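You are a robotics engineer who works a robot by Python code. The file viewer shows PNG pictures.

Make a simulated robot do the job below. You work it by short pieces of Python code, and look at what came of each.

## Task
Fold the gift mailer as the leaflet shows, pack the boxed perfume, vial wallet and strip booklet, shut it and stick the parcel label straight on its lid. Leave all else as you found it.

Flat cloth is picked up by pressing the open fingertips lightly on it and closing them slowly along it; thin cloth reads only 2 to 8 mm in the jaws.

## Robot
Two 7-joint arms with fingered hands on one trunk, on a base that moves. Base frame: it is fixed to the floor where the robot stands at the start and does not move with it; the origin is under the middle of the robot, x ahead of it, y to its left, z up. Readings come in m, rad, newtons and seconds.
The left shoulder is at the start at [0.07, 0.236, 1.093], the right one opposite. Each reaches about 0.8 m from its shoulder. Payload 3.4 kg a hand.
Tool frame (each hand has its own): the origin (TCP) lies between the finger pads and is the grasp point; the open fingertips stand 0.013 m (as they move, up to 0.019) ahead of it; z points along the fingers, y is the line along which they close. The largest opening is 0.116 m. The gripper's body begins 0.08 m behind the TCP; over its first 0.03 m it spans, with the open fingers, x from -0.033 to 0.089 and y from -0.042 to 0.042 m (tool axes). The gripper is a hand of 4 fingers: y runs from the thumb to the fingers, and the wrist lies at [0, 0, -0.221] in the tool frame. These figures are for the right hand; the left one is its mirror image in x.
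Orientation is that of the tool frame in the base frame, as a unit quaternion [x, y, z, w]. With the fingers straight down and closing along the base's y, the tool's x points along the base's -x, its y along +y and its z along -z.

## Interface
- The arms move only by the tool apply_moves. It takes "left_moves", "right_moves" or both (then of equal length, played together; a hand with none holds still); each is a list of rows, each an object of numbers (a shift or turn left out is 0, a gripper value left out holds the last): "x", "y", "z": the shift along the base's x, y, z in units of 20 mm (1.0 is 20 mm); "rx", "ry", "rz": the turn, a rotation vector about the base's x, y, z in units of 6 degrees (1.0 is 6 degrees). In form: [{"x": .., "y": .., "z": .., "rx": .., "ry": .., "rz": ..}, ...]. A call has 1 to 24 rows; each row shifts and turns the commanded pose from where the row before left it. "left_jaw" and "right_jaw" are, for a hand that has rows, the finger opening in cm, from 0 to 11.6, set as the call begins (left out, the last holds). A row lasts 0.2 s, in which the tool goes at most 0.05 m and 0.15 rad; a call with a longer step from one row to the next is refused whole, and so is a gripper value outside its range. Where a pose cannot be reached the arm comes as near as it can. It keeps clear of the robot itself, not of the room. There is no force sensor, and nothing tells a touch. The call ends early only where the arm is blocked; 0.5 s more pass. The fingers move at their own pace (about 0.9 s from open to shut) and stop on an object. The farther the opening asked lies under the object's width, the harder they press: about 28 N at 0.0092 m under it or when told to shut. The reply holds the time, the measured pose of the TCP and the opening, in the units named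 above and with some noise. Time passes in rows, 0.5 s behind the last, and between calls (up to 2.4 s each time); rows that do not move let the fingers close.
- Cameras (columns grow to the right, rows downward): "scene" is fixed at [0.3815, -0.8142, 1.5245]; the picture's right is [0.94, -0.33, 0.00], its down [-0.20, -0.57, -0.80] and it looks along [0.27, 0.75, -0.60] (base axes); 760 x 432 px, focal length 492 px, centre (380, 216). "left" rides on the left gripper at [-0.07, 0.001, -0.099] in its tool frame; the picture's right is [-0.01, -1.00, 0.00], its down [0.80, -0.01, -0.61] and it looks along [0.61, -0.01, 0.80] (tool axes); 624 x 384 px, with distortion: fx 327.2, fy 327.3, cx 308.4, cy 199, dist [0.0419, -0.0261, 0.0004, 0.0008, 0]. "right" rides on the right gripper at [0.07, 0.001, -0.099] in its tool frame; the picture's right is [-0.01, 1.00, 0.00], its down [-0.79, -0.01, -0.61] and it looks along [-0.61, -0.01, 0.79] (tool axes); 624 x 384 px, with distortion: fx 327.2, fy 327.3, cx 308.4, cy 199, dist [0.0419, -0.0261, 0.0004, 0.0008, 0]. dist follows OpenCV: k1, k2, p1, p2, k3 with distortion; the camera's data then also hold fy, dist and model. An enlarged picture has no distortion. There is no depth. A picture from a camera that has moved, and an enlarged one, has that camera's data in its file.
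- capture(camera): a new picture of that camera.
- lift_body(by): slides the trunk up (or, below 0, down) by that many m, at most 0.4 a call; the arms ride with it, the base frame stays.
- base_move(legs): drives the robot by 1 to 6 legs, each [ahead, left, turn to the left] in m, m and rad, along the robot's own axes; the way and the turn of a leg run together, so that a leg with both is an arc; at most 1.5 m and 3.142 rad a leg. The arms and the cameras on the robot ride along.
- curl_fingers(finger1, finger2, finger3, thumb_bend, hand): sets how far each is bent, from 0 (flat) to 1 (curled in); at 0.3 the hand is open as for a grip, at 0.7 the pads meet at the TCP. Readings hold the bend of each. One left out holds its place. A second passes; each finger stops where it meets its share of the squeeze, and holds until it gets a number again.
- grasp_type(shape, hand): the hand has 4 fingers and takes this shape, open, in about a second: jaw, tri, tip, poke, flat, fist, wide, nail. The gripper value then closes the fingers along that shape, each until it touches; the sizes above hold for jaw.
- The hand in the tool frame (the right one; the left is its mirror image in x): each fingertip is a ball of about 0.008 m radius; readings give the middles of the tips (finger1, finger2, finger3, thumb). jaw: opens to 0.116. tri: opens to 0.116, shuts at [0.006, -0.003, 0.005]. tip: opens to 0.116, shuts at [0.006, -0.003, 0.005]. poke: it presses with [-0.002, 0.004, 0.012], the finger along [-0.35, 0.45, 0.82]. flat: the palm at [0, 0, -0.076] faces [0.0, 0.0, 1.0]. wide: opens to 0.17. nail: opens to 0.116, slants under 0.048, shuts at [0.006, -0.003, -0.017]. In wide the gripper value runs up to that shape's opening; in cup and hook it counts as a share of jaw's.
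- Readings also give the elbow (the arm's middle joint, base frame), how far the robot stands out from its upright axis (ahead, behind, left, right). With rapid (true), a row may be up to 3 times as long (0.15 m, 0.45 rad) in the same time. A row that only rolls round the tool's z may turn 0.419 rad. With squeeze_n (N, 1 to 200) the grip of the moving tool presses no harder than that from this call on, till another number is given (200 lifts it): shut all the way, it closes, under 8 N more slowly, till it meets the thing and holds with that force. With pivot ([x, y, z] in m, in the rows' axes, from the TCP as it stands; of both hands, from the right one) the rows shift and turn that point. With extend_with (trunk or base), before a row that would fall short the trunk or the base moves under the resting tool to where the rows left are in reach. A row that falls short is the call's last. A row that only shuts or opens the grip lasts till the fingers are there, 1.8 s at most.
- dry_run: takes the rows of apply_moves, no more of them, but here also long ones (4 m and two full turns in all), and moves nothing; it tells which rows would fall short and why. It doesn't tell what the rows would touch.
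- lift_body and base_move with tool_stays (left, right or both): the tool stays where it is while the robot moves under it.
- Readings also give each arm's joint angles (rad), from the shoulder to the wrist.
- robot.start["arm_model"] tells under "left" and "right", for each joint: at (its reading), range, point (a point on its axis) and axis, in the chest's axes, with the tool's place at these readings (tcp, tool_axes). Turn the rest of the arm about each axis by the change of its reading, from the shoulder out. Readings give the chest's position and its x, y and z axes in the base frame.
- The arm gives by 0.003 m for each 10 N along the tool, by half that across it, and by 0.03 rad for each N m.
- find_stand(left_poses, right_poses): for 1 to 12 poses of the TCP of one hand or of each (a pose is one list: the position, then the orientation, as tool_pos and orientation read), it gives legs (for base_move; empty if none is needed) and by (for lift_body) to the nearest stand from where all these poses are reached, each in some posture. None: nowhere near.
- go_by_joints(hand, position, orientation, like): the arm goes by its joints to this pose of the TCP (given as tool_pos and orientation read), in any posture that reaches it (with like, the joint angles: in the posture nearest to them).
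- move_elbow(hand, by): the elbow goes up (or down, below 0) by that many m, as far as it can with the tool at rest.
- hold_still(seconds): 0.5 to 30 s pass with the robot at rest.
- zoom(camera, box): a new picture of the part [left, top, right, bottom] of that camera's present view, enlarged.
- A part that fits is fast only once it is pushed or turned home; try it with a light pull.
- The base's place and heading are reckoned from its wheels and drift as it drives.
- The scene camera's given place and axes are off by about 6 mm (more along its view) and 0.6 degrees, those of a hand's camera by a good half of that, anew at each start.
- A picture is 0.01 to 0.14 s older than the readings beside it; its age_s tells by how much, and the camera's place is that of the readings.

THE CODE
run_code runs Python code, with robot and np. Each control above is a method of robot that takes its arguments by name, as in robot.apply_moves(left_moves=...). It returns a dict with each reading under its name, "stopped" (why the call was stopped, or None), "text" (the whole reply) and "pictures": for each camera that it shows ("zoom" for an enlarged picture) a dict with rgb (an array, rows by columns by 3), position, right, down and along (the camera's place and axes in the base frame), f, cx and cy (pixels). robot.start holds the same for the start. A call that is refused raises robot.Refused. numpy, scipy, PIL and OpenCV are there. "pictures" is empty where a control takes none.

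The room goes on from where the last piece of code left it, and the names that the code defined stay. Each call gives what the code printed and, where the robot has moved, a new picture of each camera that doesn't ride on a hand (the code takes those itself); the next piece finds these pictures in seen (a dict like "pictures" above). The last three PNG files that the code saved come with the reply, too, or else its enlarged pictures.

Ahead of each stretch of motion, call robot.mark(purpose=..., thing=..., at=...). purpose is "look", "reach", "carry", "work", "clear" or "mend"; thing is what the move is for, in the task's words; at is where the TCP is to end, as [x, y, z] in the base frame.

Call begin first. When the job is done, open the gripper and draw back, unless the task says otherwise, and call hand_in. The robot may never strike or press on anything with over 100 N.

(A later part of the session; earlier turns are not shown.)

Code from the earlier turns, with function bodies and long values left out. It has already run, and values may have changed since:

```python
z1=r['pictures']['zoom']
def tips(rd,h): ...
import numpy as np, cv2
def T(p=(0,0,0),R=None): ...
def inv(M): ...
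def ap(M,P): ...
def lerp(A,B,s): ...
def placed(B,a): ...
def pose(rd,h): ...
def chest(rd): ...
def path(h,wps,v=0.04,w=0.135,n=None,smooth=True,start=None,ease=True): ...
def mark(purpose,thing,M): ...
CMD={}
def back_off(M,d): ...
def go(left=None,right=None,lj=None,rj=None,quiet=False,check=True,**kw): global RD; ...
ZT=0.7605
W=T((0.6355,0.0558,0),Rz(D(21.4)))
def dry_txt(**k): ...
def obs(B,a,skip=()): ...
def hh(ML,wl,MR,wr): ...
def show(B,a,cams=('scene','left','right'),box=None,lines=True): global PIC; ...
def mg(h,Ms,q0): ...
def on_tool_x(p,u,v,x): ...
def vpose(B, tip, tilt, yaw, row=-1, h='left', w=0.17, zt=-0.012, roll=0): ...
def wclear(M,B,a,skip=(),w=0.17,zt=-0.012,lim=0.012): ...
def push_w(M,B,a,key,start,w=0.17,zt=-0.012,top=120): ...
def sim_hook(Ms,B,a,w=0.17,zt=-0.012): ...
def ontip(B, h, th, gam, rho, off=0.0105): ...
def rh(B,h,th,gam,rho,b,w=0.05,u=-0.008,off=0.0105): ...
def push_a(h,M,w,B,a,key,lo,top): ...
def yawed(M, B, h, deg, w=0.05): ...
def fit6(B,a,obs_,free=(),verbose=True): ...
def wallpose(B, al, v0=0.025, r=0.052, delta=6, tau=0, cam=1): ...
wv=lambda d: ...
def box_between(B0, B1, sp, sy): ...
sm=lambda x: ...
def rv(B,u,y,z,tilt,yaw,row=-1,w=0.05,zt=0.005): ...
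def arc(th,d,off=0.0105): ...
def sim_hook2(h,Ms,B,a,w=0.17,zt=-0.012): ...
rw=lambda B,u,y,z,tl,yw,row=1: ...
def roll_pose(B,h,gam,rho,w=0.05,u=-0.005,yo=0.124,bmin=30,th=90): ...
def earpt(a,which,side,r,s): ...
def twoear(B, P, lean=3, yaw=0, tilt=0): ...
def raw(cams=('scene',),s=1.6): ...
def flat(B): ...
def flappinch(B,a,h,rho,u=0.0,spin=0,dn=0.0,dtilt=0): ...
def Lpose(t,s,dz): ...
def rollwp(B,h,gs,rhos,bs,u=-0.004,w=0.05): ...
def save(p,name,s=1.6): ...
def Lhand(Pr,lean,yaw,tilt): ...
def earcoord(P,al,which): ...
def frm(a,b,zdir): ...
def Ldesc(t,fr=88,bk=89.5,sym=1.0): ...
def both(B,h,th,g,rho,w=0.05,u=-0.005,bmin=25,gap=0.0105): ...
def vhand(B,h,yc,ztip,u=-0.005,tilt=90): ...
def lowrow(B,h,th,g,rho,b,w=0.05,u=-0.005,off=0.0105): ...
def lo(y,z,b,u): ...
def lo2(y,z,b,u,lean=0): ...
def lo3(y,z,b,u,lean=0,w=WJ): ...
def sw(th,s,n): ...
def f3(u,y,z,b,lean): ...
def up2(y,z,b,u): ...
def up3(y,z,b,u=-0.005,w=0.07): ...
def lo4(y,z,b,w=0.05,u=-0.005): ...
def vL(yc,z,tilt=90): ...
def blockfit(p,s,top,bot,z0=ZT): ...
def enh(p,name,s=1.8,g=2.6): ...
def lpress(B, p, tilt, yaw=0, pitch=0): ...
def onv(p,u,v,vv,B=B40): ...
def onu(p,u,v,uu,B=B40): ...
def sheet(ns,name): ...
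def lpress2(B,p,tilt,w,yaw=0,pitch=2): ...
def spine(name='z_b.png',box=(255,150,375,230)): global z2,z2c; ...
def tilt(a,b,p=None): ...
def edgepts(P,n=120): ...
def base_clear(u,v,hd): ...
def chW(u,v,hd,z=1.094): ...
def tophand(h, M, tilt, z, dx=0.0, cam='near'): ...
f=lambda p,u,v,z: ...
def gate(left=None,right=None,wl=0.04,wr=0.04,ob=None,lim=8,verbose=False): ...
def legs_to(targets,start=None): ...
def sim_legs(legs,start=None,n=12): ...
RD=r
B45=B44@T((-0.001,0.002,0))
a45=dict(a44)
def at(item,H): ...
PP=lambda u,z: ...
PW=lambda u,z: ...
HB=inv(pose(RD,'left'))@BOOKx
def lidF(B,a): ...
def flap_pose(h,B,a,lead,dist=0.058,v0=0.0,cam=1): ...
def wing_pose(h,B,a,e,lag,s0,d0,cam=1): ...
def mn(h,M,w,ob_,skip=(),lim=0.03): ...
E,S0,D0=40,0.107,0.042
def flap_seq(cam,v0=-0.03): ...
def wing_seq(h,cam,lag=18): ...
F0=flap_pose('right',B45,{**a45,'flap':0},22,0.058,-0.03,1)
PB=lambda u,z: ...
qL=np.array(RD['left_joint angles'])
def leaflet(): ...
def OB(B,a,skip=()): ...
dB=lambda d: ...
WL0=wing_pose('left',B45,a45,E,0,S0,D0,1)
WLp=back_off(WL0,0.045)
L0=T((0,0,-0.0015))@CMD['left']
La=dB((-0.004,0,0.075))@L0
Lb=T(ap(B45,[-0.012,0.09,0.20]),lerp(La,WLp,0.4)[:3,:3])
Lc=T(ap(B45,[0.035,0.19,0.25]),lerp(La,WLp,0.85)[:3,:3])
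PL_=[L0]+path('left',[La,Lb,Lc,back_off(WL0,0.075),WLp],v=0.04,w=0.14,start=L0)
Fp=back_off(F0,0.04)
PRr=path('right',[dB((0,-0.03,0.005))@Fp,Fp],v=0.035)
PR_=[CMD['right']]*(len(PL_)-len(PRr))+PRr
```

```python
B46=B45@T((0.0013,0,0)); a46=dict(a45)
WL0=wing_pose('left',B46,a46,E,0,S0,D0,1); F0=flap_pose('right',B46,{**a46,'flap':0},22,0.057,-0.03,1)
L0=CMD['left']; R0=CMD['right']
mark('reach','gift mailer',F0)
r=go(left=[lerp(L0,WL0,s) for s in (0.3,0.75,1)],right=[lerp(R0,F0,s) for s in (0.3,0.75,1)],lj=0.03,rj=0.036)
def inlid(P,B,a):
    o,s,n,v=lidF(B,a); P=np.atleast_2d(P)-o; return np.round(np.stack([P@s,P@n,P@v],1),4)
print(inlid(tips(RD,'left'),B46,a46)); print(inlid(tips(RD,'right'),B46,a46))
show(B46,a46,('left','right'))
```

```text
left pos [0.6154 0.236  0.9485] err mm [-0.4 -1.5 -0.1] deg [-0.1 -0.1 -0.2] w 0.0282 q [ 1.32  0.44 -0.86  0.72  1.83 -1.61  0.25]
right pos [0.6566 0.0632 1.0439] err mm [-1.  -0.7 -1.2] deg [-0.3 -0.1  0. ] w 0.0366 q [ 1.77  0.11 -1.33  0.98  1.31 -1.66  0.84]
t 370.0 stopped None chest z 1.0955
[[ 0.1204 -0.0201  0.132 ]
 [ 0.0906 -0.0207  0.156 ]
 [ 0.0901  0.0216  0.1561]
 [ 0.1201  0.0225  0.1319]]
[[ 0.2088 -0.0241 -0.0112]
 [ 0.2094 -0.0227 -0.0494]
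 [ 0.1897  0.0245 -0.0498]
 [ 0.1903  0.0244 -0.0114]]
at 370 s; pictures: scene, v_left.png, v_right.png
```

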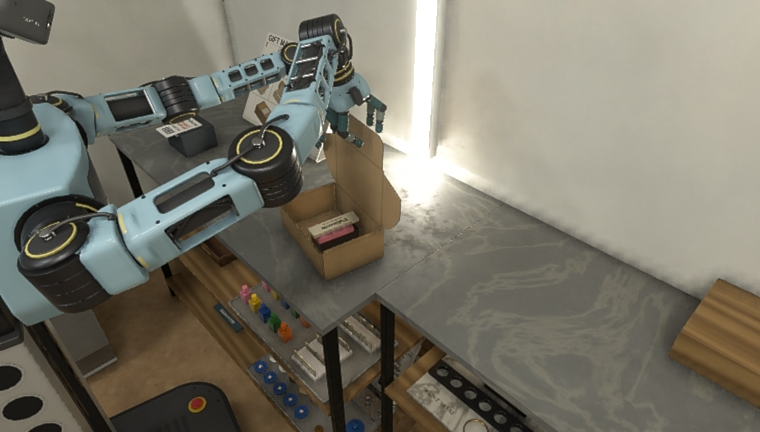

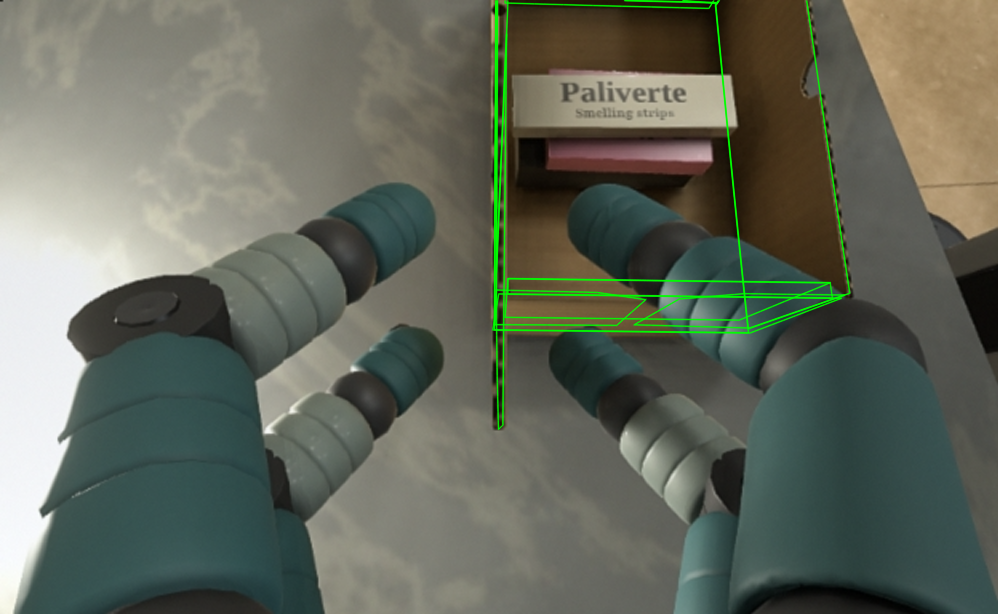

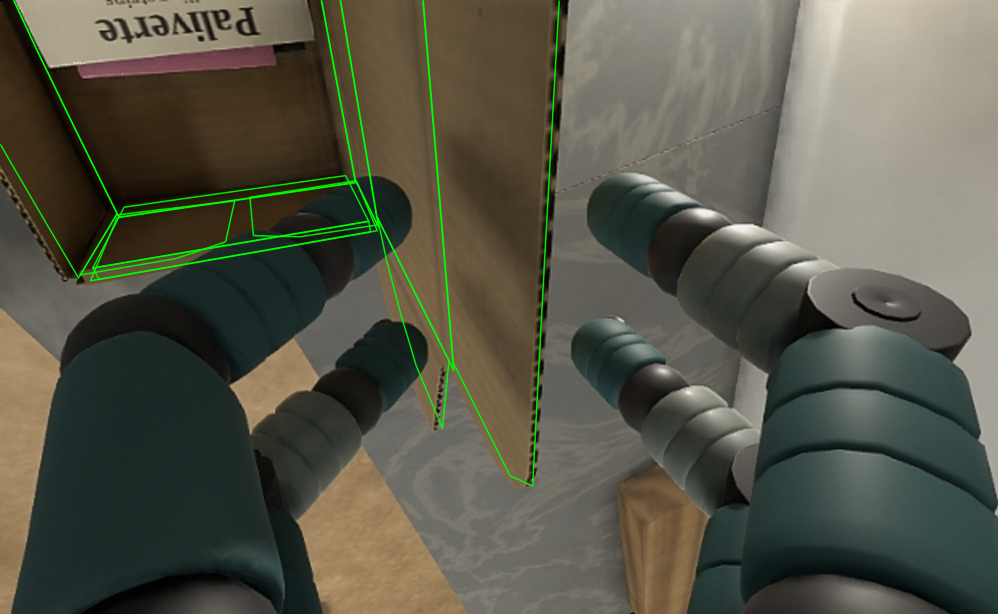

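```python
import inspect
print(B46, a46)
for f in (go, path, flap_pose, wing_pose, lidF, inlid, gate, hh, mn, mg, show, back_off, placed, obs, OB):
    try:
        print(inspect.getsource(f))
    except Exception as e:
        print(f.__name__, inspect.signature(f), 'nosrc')
```

```text
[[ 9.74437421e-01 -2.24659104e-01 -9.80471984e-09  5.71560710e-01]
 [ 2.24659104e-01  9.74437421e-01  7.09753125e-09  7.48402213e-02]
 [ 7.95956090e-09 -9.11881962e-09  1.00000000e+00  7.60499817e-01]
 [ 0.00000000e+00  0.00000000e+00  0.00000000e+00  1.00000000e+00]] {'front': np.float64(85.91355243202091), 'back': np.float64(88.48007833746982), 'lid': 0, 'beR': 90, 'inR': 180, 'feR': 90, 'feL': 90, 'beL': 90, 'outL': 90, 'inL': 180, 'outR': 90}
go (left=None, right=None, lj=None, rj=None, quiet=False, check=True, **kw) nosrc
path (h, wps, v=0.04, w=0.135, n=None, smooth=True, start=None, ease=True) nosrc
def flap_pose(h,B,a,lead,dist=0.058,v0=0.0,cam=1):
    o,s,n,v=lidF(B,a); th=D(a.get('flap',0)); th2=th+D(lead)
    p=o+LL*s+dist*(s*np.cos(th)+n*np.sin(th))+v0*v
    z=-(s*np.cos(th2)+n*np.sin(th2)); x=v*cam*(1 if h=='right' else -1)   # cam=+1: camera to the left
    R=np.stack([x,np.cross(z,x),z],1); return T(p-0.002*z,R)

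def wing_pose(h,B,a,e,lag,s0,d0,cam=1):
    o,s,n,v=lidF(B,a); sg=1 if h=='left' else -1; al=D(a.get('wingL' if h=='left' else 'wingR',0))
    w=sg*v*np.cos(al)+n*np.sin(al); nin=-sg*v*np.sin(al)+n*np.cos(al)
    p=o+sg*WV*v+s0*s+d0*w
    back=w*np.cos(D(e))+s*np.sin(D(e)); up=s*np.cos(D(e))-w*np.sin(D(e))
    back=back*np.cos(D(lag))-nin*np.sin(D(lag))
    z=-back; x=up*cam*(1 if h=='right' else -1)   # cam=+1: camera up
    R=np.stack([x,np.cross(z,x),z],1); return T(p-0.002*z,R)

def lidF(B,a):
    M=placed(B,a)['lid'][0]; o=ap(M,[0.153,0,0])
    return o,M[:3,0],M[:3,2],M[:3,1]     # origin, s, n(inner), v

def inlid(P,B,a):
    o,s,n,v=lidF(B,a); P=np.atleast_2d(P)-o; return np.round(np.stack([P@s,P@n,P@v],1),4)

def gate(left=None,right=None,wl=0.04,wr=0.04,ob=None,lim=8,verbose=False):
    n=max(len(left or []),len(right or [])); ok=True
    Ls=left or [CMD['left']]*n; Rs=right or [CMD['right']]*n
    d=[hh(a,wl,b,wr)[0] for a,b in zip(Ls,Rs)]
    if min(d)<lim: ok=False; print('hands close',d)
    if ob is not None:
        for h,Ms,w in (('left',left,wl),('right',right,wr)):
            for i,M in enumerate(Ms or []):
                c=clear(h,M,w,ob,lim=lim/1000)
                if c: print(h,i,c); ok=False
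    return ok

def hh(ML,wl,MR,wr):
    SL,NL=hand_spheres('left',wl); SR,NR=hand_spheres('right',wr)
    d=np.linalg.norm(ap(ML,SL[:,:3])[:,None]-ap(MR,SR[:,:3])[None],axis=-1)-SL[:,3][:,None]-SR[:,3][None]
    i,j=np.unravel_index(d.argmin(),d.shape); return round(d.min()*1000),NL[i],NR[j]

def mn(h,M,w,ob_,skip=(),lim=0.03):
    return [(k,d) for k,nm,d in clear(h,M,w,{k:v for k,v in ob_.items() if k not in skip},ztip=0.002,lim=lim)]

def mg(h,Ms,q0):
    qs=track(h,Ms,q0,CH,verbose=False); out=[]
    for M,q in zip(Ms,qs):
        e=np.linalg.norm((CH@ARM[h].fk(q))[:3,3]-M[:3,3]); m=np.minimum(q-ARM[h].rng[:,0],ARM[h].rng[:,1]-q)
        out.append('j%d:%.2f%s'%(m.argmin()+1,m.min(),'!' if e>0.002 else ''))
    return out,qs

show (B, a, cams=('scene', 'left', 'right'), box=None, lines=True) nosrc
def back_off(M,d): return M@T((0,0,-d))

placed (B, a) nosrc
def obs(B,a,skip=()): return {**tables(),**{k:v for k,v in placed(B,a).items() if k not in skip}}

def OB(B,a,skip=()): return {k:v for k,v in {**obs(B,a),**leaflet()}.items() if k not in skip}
at 370 s; pictures: none, as the robot has not moved
```

```python
show(B46,a46,cams=('scene','left','right'),box=[245,85,435,290],lines=True)
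print(pose('left') if callable(pose) else None)
print(WL0, F0)
print({k:RD[k] for k in RD if k not in('text','pictures')})
```

```text
Traceback (most recent call last):
  File "code315", line 2, in <module>
    print(pose('left') if callable(pose) else None)
          ~~~~^^^^^^^^
TypeError: pose() missing 1 required positional argument: 'h'
at 370 s; pictures: v_scene.png, v_left.png, v_right.png
```

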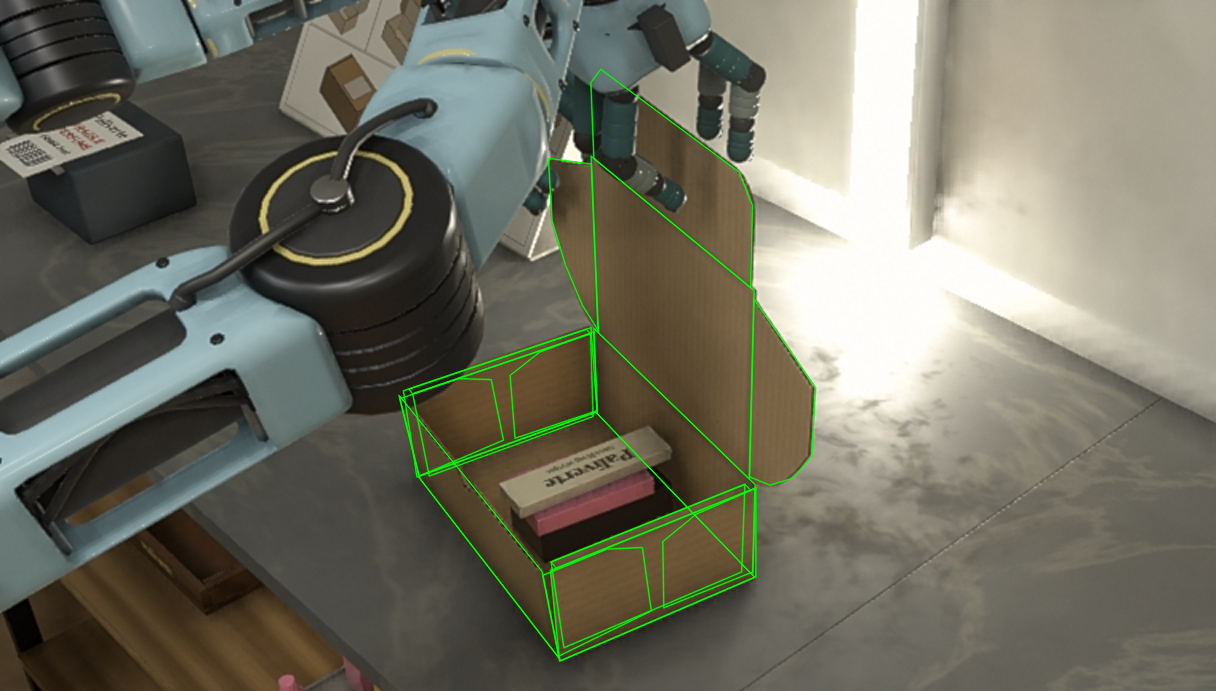

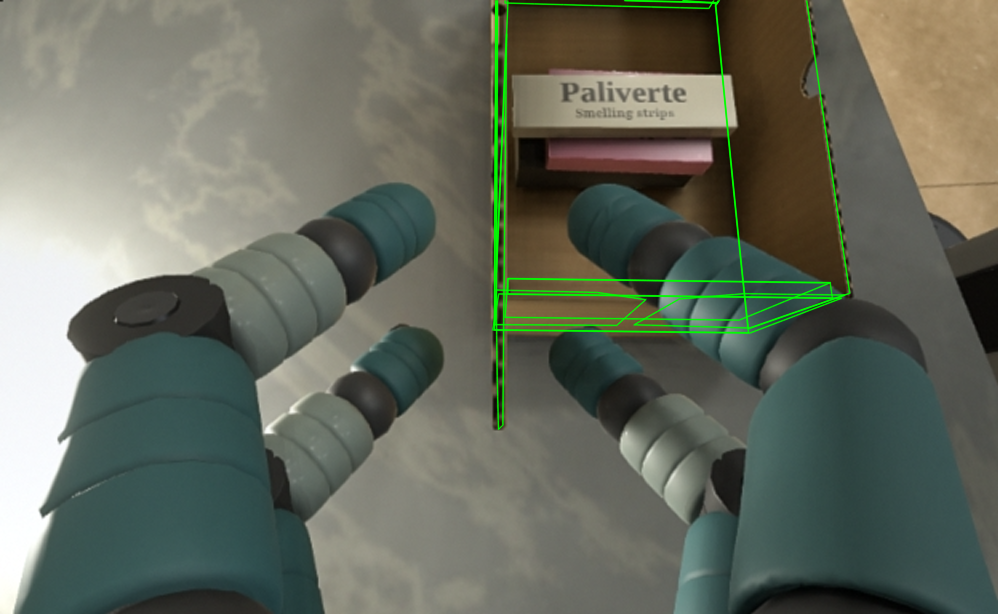

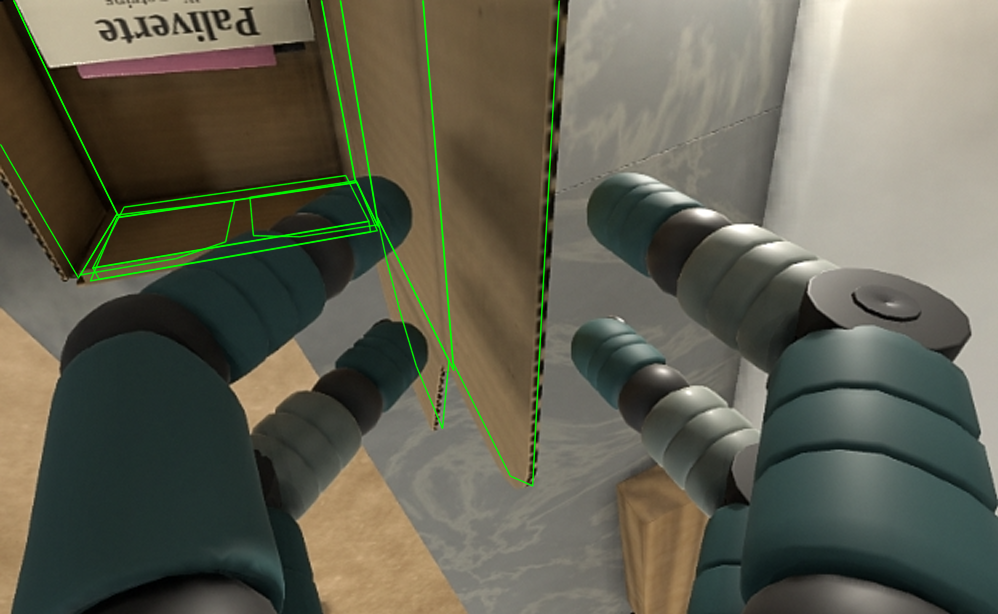

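```python
from PIL import Image
im=Image.fromarray(z1['rgb'] if isinstance(z1,dict) else z1)
print(im.size)
im=im.resize((int(im.size[0]*1.6),int(im.size[1]*1.6)),Image.LANCZOS); im.save('leaf.png')
print(WL0, F0)
print({k:RD[k] for k in RD if k not in('text','pictures')})
```

```text
(760, 432)
[[-0.16420764  0.97409458  0.15548506  0.61577243]
 [ 0.62179145  0.22458006 -0.75029273  0.23746191]
 [-0.76577493 -0.02652452 -0.64256145  0.94855373]
 [ 0.          0.          0.          1.        ]] [[-2.24659104e-01  9.12847028e-01  3.40937811e-01  6.57647446e-01]
 [ 9.74437421e-01  2.10459281e-01  7.86040982e-02  6.39007517e-02]
 [-9.11881962e-09  3.49881688e-01 -9.36793896e-01  1.04510842e+00]
 [ 0.00000000e+00  0.00000000e+00  0.00000000e+00  1.00000000e+00]]
{'stopped': None, 'clock': 370.0, 'left_tool_pos': [0.6154, 0.236, 0.9485], 'left_orientation': [0.561, 0.711, -0.273, 0.324], 'left_width': 0.0282, 'left_shape': 'wide', 'left_bend': [0.61, 0.61, 0.61, 0.6], 'left_fingertips': [[-0.019, 0.0209, 0.0038], [0.0192, 0.0213, 0.0045], [0.0195, -0.021, 0.0048], [-0.019, -0.0217, 0.0042]], 'left_joint angles': [1.323, 0.435, -0.864, 0.717, 1.829, -1.609, 0.251], 'left_elbow': [0.2803, 0.3505, 1.051], 'right_tool_pos': [0.6566, 0.0632, 1.0439], 'right_orientation': [0.612, 0.77, 0.138, 0.113], 'right_width': 0.0366, 'right_shape': 'wide', 'right_bend': [0.58, 0.58, 0.58, 0.57], 'right_fingertips': [[0.0192, 0.0261, 0.0049], [-0.019, 0.0249, 0.004], [-0.0193, -0.0262, 0.0045], [0.0191, -0.0258, 0.0038]], 'right_joint angles': [1.768, 0.113, -1.33, 0.977, 1.306, -1.663, 0.836], 'right_elbow': [0.4222, -0.2008, 1.1558], "left joints allow a turn about the tool's z of": [3.142, -2.793], "right joints allow a turn about the tool's z of": [2.269, -3.84], 'trunk travel left (down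, up)': [-0.601, 0.339], 'robot x, y, heading': [0.04, -0.0464, 0.229], 'stands out': [0.685, 0.263, 0.403, 0.312], 'chest position': [0.0449, -0.0451, 1.0955], 'chest axes': [[0.9735, 0.2289, -0.0037], [-0.2289, 0.9735, -0.0009], [0.0034, 0.0017, 1.0]]}
at 370 s; pictures: leaf.png
```

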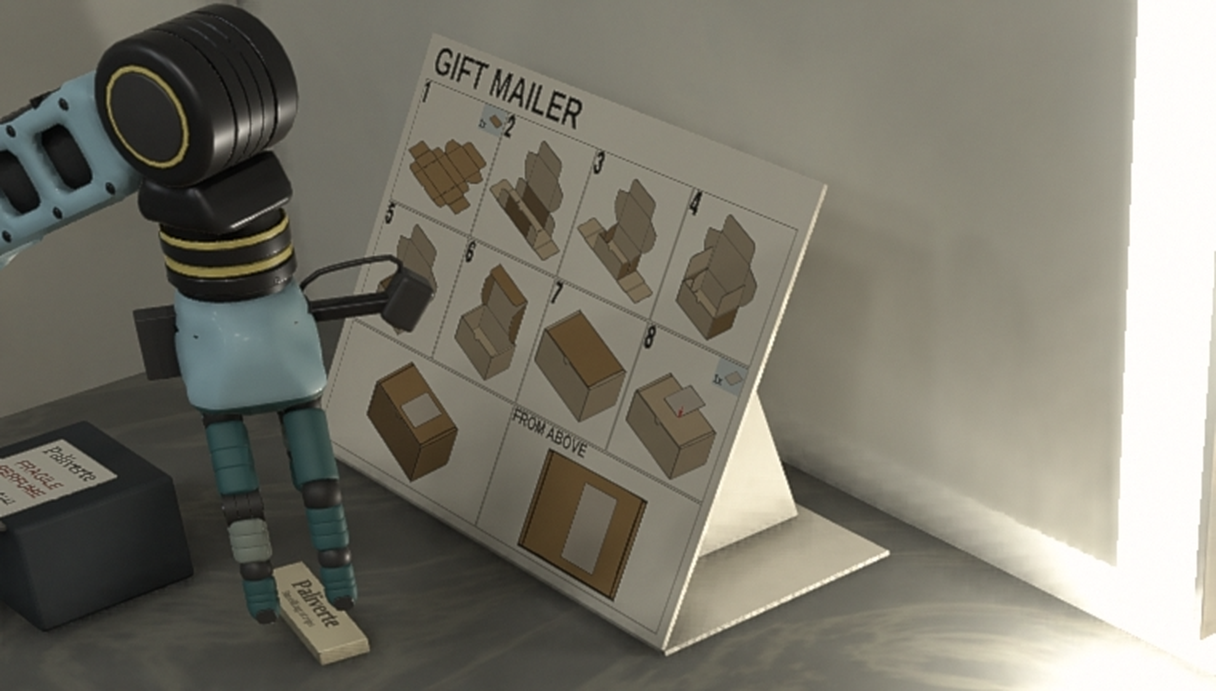

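```python
B=B46; a=dict(a46)
ts=np.linspace(0,115,13)
Fs=[flap_pose('right',B,{**a,'flap':t},22-44*t/115,0.057,-0.03,1) for t in ts]
qR=np.array(RD['right_joint angles']); qL=np.array(RD['left_joint angles'])
m,qs=mg('right',Fs,qR); print(m)
for t,M in zip(ts,Fs):
    print(round(t), np.round(ap(inv(B),M[:3,3]),3), hh(WL0,0.0,M,0.0), mn('right',M,0.0,OB(B,{**a,'flap':t}),skip=('flap',)))
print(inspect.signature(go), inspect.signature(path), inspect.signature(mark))
```

```text
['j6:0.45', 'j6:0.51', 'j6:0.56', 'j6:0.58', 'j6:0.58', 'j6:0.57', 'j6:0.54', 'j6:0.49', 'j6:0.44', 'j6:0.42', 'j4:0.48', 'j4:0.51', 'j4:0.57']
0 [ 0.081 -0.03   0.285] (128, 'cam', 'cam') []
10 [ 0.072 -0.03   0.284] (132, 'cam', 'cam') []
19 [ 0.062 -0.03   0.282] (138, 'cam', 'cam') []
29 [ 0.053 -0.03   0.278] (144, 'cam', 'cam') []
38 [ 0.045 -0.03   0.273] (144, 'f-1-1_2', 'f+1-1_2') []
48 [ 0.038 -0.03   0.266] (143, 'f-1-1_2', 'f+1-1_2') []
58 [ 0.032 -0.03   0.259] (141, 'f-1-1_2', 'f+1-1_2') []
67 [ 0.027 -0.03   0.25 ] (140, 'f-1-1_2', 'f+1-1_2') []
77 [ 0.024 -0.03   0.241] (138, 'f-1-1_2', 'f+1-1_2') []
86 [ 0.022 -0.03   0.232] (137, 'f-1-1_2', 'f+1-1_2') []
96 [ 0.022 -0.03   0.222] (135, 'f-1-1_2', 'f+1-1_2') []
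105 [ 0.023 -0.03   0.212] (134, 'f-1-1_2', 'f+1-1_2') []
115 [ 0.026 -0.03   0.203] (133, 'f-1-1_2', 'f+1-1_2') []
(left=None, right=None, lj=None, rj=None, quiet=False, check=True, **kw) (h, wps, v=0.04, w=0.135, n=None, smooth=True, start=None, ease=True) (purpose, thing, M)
at 370 s; pictures: none, as the robot has not moved
```

```python
mark('work','tuck flap of the mailer',Fs[-1])
r=go(left=[WL0]*3,right=[F0]*3,lj=0,rj=0,squeeze_n=11)
print(RD['left_width'],RD['right_width'],RD['left_fingertips'],RD['right_fingertips'])
okp=RD['left_width']<0.006 and RD['right_width']<0.006
if okp:
    tt=np.linspace(0,115,200)
    wps=[flap_pose('right',B,{**a,'flap':t},22-44*t/115,0.057,-0.03,1) for t in np.linspace(0,115,24)[1:]]
    P=path('right',wps,v=0.02,w=0.11)
    print(len(P))
    r=go(right=P)
    print(RD['left_width'],RD['right_width'],RD['left_fingertips'],RD['right_fingertips'])
    show(B,{**a,'flap':115},cams=('scene','left','right'),box=[245,85,435,290],lines=True)
```

```text
left pos [0.6157 0.2359 0.9484] err mm [-0.1 -1.6 -0.2] deg [-0.2  0.  -0.1] w 0.0002 q [ 1.32  0.44 -0.87  0.72  1.83 -1.61  0.25]
right pos [0.6567 0.0632 1.0436] err mm [-0.9 -0.7 -1.5] deg [-0.3  0.   0.1] w 0.0016 q [ 1.77  0.11 -1.33  0.98  1.31 -1.66  0.83]
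t 372.6 stopped None chest z 1.0955
0.0002 0.0016 [[-0.0186, 0.0074, 0.0041], [0.0196, 0.0084, 0.0029], [0.0193, -0.0054, 0.0043], [-0.019, -0.0058, 0.0037]] [[0.019, 0.0095, 0.0038], [-0.0179, 0.0104, 0.0038], [-0.0198, -0.0054, 0.0037], [0.0183, -0.0054, 0.0039]]
13
right pos [0.6021 0.0489 0.9632] err mm [-1.9 -2.6 -0.3] deg [ 0.2 -0.   0.1] w 0.0008 q [ 1.52  0.4  -1.96  1.98 -0.23 -1.64  1.93]
t 376.0 stopped None chest z 1.0949
0.0003 0.0008 [[-0.0186, 0.0074, 0.0041], [0.0196, 0.0084, 0.0029], [0.0192, -0.0063, 0.0049], [-0.019, -0.0058, 0.0037]] [[0.0185, 0.0096, 0.0027], [-0.0194, 0.0097, 0.0039], [-0.02, -0.005, 0.0045], [0.0183, -0.0054, 0.0039]]
at 376 s; pictures: scene, v_scene.png, v_left.png, v_right.png
```

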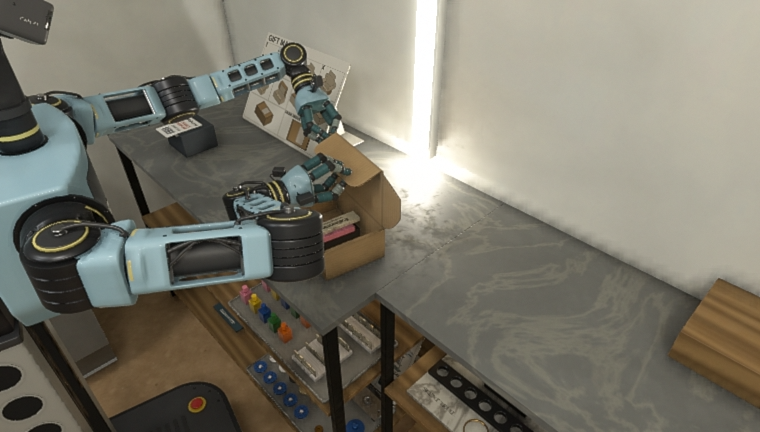

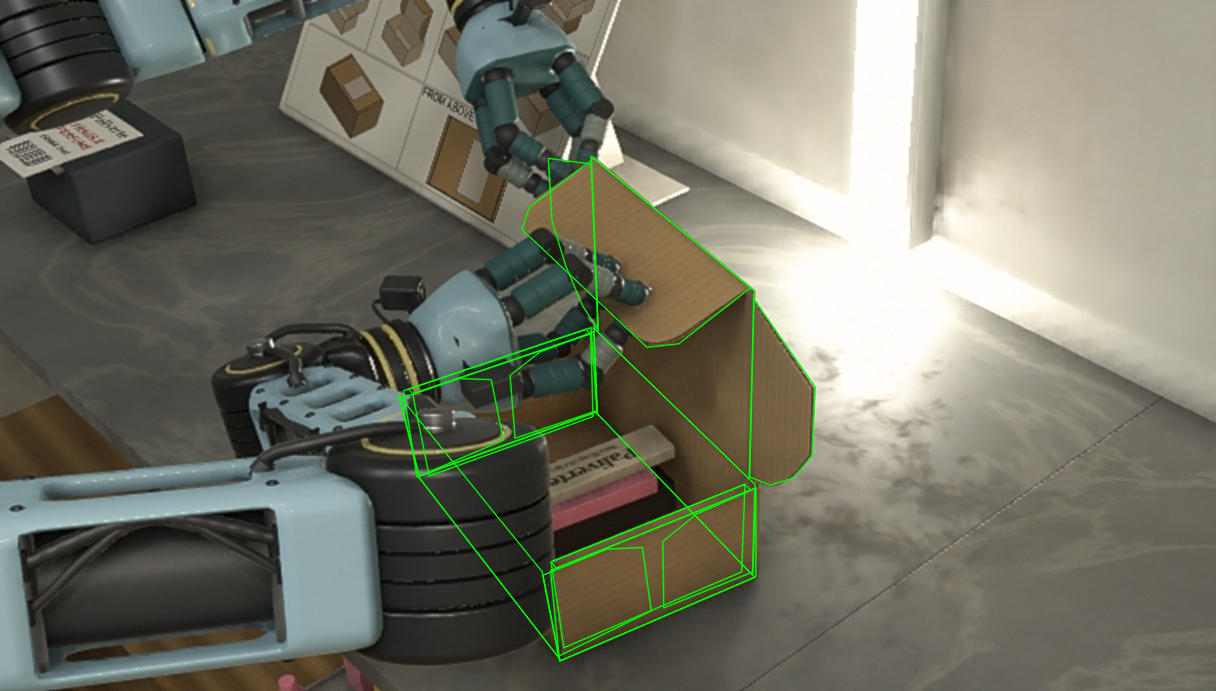

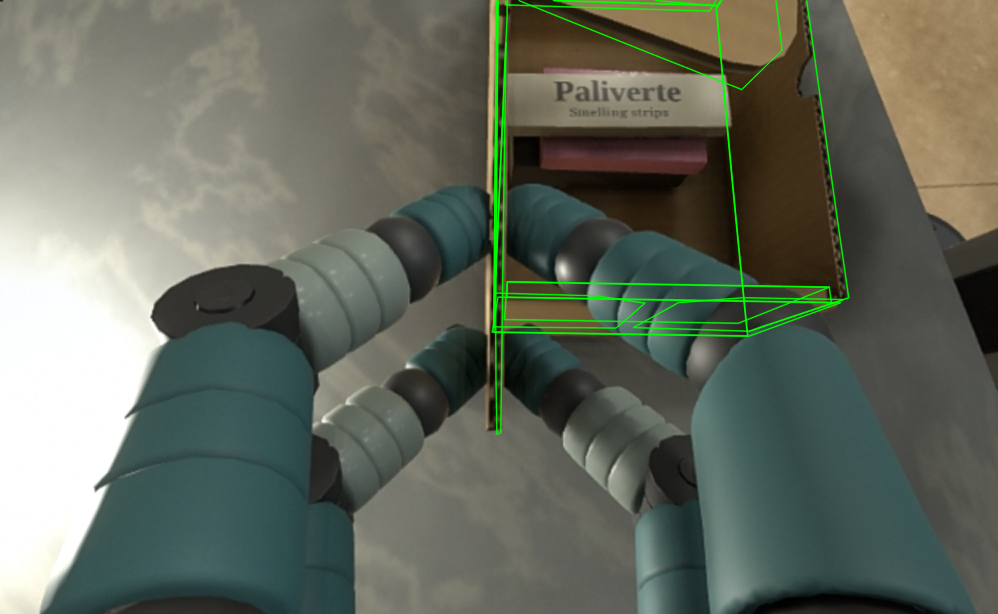

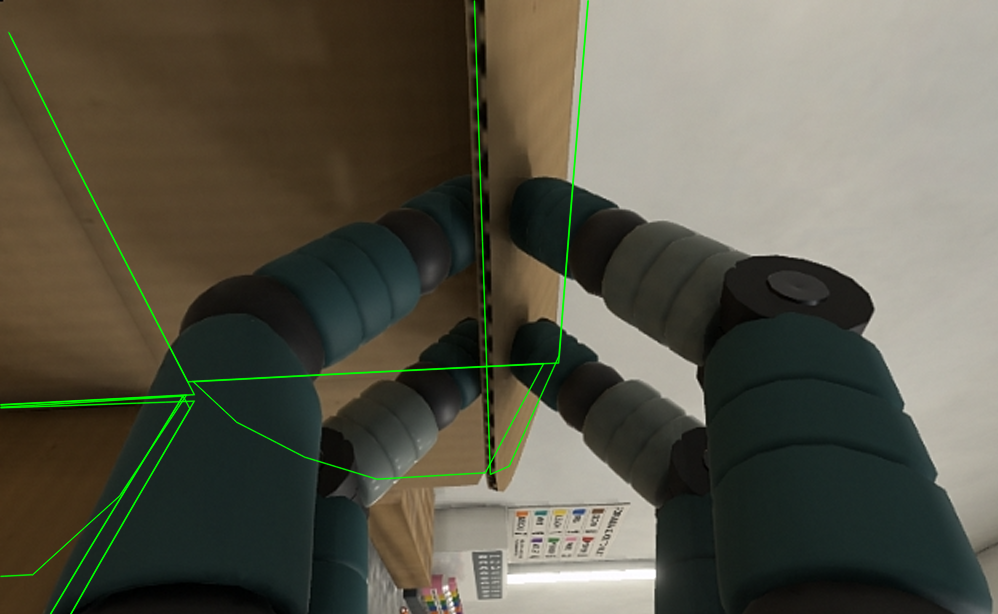

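```python
print(E,S0,D0)
WR0=wing_pose('right',B,a,E,0,S0,D0,1); WRp=back_off(WR0,0.045)
Fe=Fs[-1]
print(np.round(inv(B)@Fe,3)); print(np.round(inv(B)@WR0,3))
from scipy.spatial.transform import Rotation as Ro
print('rot',np.degrees(np.linalg.norm(Ro.from_matrix(WR0[:3,:3]@Fe[:3,:3].T).as_rotvec())), np.round(B[:3,:3].T@Ro.from_matrix(WR0[:3,:3]@Fe[:3,:3].T).as_rotvec(),2))
def withp(M,p):
    N=M.copy(); N[:3,3]=ap(B,p); return N
W1=withp(Fe,[-0.005,-0.035,0.222])
W2=withp(lerp(Fe,WR0,0.15),[-0.03,-0.07,0.228])
W3=withp(lerp(Fe,WR0,0.55),[-0.01,-0.16,0.228])
W4=withp(lerp(Fe,WR0,0.9),[0.05,-0.195,0.225])
P=path('right',[W1,W2,W3,W4,WRp],v=0.035,w=0.135)
qR=np.array(RD['right_joint angles'])
m,qs=mg('right',P,qR); print(len(P),m)
for i,M in enumerate(P):
    print(i,np.round(ap(inv(B),M[:3,3]),3),np.round(qs[i],2),hh(WL0,0,M,0.04)[0],[mn('right',M,0.04,OB(B,{**a,'flap':t}),lim=0.015) for t in (62,90)])
```

```text
40 0.107 0.042
[[-0.    -0.026  1.     0.026]
 [ 1.     0.    -0.    -0.03 ]
 [ 0.     1.     0.026  0.203]
 [ 0.     0.     0.     1.   ]]
[[ 0.02   1.    -0.017  0.08 ]
 [ 0.643  0.     0.766 -0.149]
 [ 0.766 -0.027 -0.643  0.188]
 [ 0.     0.     0.     1.   ]]
rot 102.80271029303152 [0.69 1.51 0.69]
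16 ['j4:0.49', 'j4:0.34', 'j4:0.22', 'j4:0.14', 'j4:0.09', 'j4:0.09', 'j4:0.13', 'j4:0.21', 'j4:0.31', 'j4:0.44', 'j4:0.60', 'j4:0.78', 'j6:0.68', 'j6:0.55', 'j6:0.42', 'j6:0.31']
0 [ 0.01  -0.031  0.214] [ 0.76  0.42 -1.25  2.02 -0.68 -1.4   1.34] 140 [[('flap', 11)], [('flap', 5)]]
1 [-0.016 -0.045  0.225] [ 0.43  0.34 -0.96  2.17 -0.75 -1.26  1.06] 162 [[], []]
2 [-0.026 -0.059  0.227] [ 0.3   0.3  -0.8   2.29 -0.59 -1.24  0.88] 180 [[], []]
3 [-0.031 -0.075  0.228] [ 0.27  0.31 -0.68  2.38 -0.37 -1.28  0.79] 197 [[], []]
4 [-0.032 -0.092  0.228] [ 0.31  0.38 -0.57  2.42 -0.1  -1.35  0.77] 214 [[], []]
5 [-0.03  -0.111  0.228] [ 0.41  0.55 -0.5   2.42  0.2  -1.38  0.88] 231 [[], []]
6 [-0.026 -0.128  0.228] [ 0.56  0.8  -0.53  2.39  0.53 -1.29  1.02] 246 [[], []]
7 [-0.02  -0.144  0.228] [ 0.7   0.98 -0.59  2.31  0.83 -1.16  1.05] 259 [[], []]
8 [-0.013 -0.157  0.228] [ 0.82  1.07 -0.65  2.2   1.1  -1.08  0.97] 270 [[], []]
9 [-0.004 -0.166  0.228] [ 0.92  1.09 -0.71  2.07  1.33 -1.07  0.85] 277 [[], []]
10 [ 0.006 -0.175  0.228] [ 0.99  1.06 -0.75  1.91  1.53 -1.12  0.72] 283 [[], []]
11 [ 0.018 -0.182  0.227] [ 1.06  1.   -0.78  1.73  1.67 -1.21  0.6 ] 289 [[], []]
12 [ 0.032 -0.189  0.226] [ 1.13  0.91 -0.81  1.52  1.78 -1.33  0.5 ] 294 [[], []]
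13 [ 0.047 -0.194  0.225] [ 1.22  0.8  -0.86  1.27  1.86 -1.45  0.41] 298 [[], []]
14 [ 0.066 -0.191  0.221] [ 1.33  0.63 -0.91  0.93  1.9  -1.59  0.3 ] 293 [[], []]
15 [ 0.08  -0.183  0.217] [ 1.41  0.46 -0.9   0.59  1.87 -1.69  0.19] 286 [[], []]
at 376 s; pictures: none, as the robot has not moved
```

```python
def rotB(M,rv):  # turn about box axes (deg) in place
    N=M.copy(); N[:3,:3]=Ro.from_rotvec(B[:3,:3]@np.radians(rv)).as_matrix()@M[:3,:3]; return N
W1=withp(Fe,[-0.003,-0.032,0.221])
W2=withp(rotB(lerp(Fe,WR0,0.15),[0,10,0]),[-0.02,-0.06,0.232])
W3=withp(rotB(lerp(Fe,WR0,0.5),[0,12,0]),[-0.008,-0.14,0.236])
W4=withp(lerp(Fe,WR0,0.9),[0.052,-0.192,0.228])
P=path('right',[W1,W2,W3,W4,WRp],v=0.03,w=0.135)
m,qs=mg('right',P,qR); print(len(P),m)
for i,M in enumerate(P):
    print(i,np.round(ap(inv(B),M[:3,3]),3),np.round(qs[i],2),hh(WL0,0,M,0.04)[0],[mn('right',M,0.04,OB(B,{**a,'flap':t}),lim=0.02) for t in (55,62,75,90)])
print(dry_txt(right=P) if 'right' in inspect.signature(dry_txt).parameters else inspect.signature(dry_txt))
```

```text
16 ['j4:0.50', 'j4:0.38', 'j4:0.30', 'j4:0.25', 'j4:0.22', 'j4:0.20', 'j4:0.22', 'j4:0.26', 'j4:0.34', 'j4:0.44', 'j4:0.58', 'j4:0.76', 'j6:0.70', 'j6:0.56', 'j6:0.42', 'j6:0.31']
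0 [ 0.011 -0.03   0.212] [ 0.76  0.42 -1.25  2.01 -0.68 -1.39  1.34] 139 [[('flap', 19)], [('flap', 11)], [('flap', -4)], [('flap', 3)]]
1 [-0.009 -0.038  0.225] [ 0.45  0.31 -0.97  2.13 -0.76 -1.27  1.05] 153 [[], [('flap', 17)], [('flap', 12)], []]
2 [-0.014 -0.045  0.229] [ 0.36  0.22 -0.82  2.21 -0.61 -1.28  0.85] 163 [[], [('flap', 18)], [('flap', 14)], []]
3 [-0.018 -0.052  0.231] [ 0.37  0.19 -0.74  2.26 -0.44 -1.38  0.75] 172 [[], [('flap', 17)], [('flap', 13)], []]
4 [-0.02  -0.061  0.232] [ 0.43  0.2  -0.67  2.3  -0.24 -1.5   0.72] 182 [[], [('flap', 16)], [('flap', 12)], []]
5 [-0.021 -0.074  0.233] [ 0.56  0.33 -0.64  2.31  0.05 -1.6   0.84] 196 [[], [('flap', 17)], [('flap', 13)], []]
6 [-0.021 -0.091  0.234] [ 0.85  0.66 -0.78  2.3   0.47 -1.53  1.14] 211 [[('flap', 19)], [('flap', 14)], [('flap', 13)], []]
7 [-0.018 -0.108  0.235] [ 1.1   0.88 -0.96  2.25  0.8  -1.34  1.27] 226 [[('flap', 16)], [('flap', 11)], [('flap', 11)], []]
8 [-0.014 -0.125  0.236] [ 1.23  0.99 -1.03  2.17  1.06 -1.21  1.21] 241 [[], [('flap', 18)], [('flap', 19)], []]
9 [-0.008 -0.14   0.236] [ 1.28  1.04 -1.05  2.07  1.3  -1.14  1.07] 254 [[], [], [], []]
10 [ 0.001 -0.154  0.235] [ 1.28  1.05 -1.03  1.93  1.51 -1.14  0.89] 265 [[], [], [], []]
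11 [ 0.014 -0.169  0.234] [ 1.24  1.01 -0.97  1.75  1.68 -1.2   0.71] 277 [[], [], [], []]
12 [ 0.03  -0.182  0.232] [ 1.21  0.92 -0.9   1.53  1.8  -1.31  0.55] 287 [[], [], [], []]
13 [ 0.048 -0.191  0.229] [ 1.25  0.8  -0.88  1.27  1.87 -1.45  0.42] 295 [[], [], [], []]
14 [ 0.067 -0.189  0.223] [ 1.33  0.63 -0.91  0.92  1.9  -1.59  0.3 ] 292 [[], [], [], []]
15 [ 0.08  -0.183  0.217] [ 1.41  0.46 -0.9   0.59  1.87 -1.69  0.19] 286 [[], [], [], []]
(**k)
at 376 s; pictures: none, as the robot has not moved
```

```python
mark('reach','right wing of the mailer lid',WRp)
r=go(right=P,rj=3.8)
show(B,{**a,'flap':62},cams=('scene','left','right'),box=[245,85,435,290],lines=True)
```

```text
Traceback (most recent call last):
  File "code321", line 2, in <module>
    r=go(right=P,rj=3.8)
Refused: 380.0 is not a number from 0 to 17
at 376 s; pictures: scene
```

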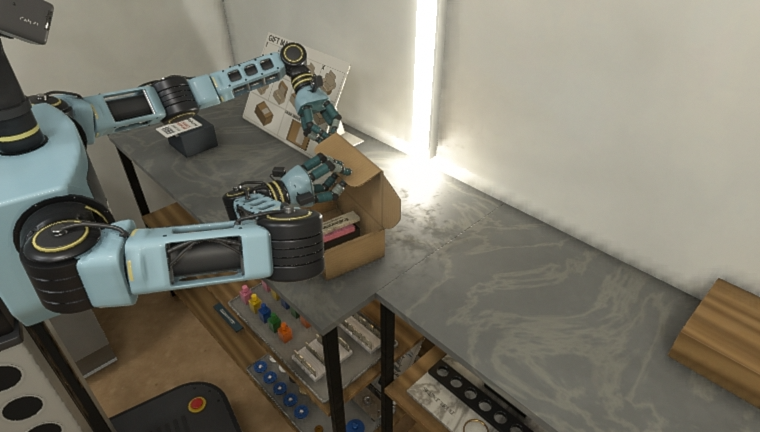

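```python
print(np.round(CMD['right'][:3,3]-Fe[:3,3],4))
if np.linalg.norm(CMD['right'][:3,3]-Fe[:3,3])<0.001:
    mark('reach','right wing of the mailer lid',WRp)
    r=go(right=P,rj=0.038)
    show(B,{**a,'flap':62},cams=('scene','left','right'),box=[245,85,435,290],lines=True)
```

```text
[ 0. -0.  0.]
right pos [ 0.6921 -0.0869  0.9764] err mm [ 1.1 -1.5 -1.1] deg [-0.2  0.   0.2] w 0.0391 q [ 1.57  0.53 -1.4   0.61  2.3  -1.59  0.13]
t 380.0 stopped None chest z 1.0942
at 380 s; pictures: scene, v_scene.png, v_left.png, v_right.png
```

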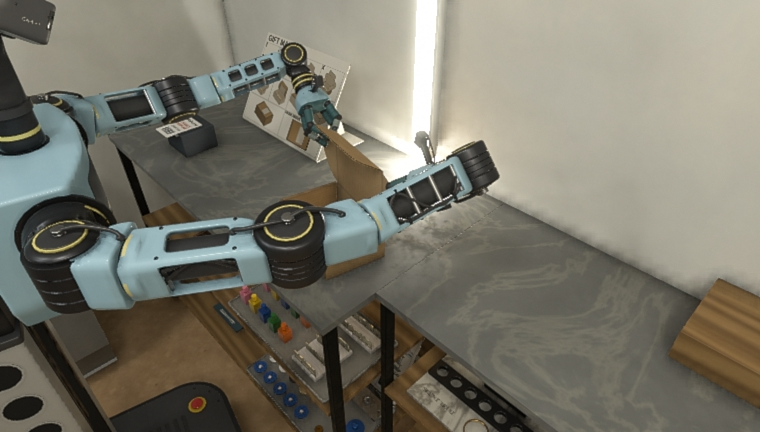

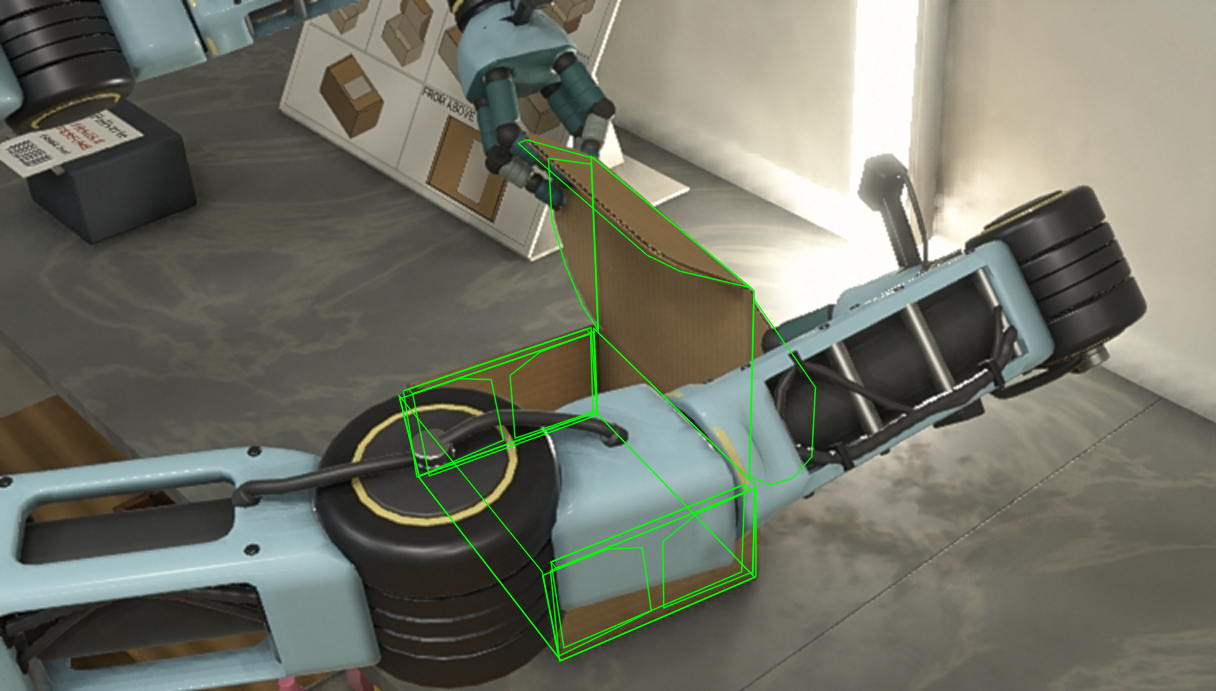

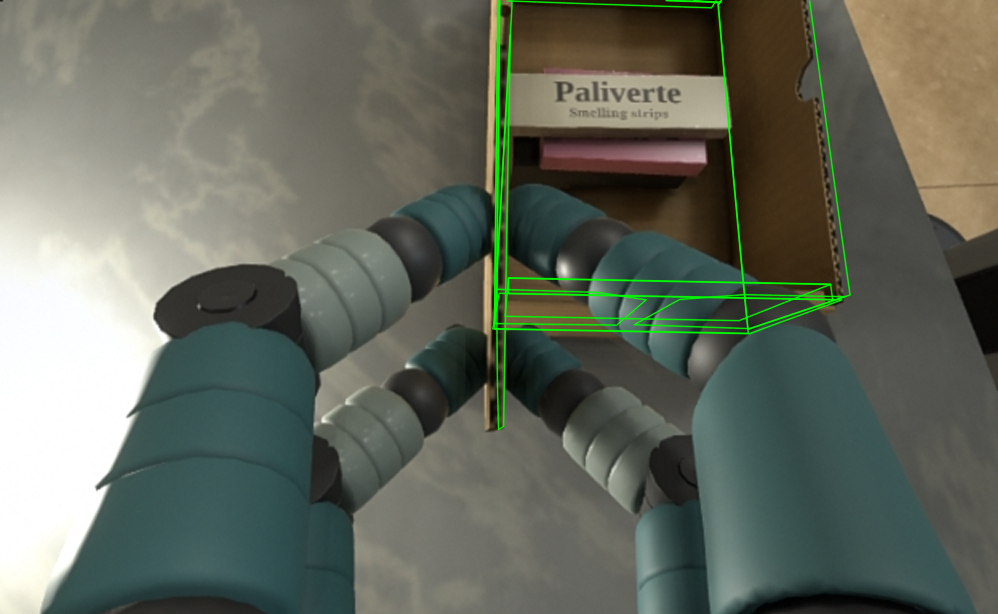

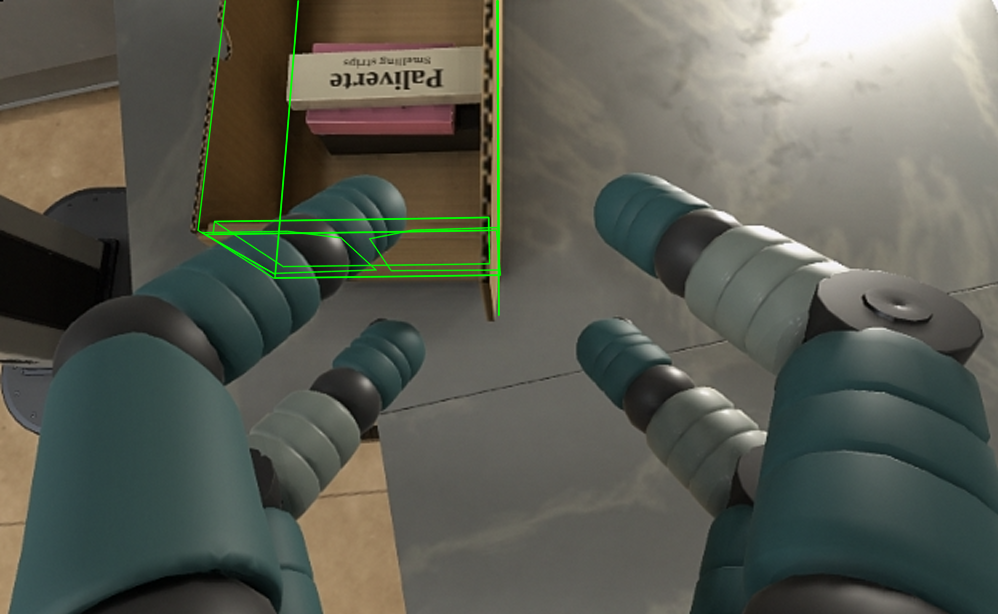

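```python
a=dict(a46); a['flap']=59
offR=np.zeros(3); offR=B[:3,:3]@np.array([-0.0015,0,0])
def sh(M,d):
    N=M.copy(); N[:3,3]+=d; return N
def WP(h,al,p):
    aa={**a,'wingL':al,'wingR':al,'lid':p}
    M=wing_pose(h,B,aa,40,18*min(al,96)/96,0.107,0.042,1)
    return sh(M,offR) if h=='right' else M
seq=[(al,0) for al in np.linspace(0,70,8)]+[(80,2),(89,6),(94,12),(96,18),(96,25),(96,32),(96,40),(96,48)]
qR=np.array(RD['right_joint angles']); qL=np.array(RD['left_joint angles'])
Ls=[WP('left',*x) for x in seq]; Rs=[WP('right',*x) for x in seq]
mL,qsL=mg('left',Ls,qL); mR,qsR=mg('right',Rs,qR)
for x,ML,MR,m1,m2 in zip(seq,Ls,Rs,mL,mR):
    aa={**a,'wingL':x[0],'wingR':x[0],'lid':x[1]}
    print(np.round(x),m1,m2,hh(ML,0,MR,0)[0],mn('left',ML,0.0,OB(B,aa),skip=('wingL',),lim=0.02),mn('right',MR,0.0,OB(B,aa),skip=('wingR',),lim=0.02))
print(list(placed(B,a).keys()))
```

```text
[0. 0.] j6:0.39 j6:0.42 249 [] []
[10.  0.] j6:0.54 j6:0.54 246 [] []
[20.  0.] j6:0.66 j6:0.66 241 [] []
[30.  0.] j6:0.77 j6:0.77 234 [] []
[40.  0.] j6:0.87 j6:0.87 227 [] []
[50.  0.] j4:0.80 j4:0.78 218 [] []
[60.  0.] j4:0.68 j4:0.67 204 [] []
[70.  0.] j4:0.60 j4:0.58 182 [] []
[80  2] j4:0.50 j4:0.48 161 [('lid', 20), ('flap', 17)] [('flap', 18)]
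[89  6] j4:0.40 j4:0.39 142 [('lid', 20), ('flap', 14)] [('flap', 15)]
[94 12] j4:0.32 j4:0.31 129 [('lid', 19), ('flap', 13)] [('flap', 14)]
[96 18] j4:0.27 j4:0.26 123 [('lid', 19), ('flap', 13)] [('flap', 13)]
[96 25] j4:0.25 j4:0.24 123 [('lid', 19), ('flap', 13)] [('flap', 13)]
[96 32] j4:0.27 j4:0.25 123 [('lid', 19), ('flap', 13)] [('flap', 13)]
[96 40] j4:0.33 j4:0.32 123 [('lid', 19), ('flap', 13)] [('flap', 13)]
[96 48] j2:0.39 j2:0.39 123 [('front', 10), ('lid', 19), ('flap', 13), ('feL', 18), ('outL', 14), ('spL', 13), ('inL', 16)] [('front', 10), ('flap', 12), ('feR', 18), ('outR', 14), ('spR', 13), ('inR', 16)]
['floor', 'front', 'back', 'lid', 'flap', 'feL', 'beL', 'wingL', 'outL', 'spL', 'inL', 'feR', 'beR', 'wingR', 'outR', 'spR', 'inR']
at 380 s; pictures: none, as the robot has not moved
```

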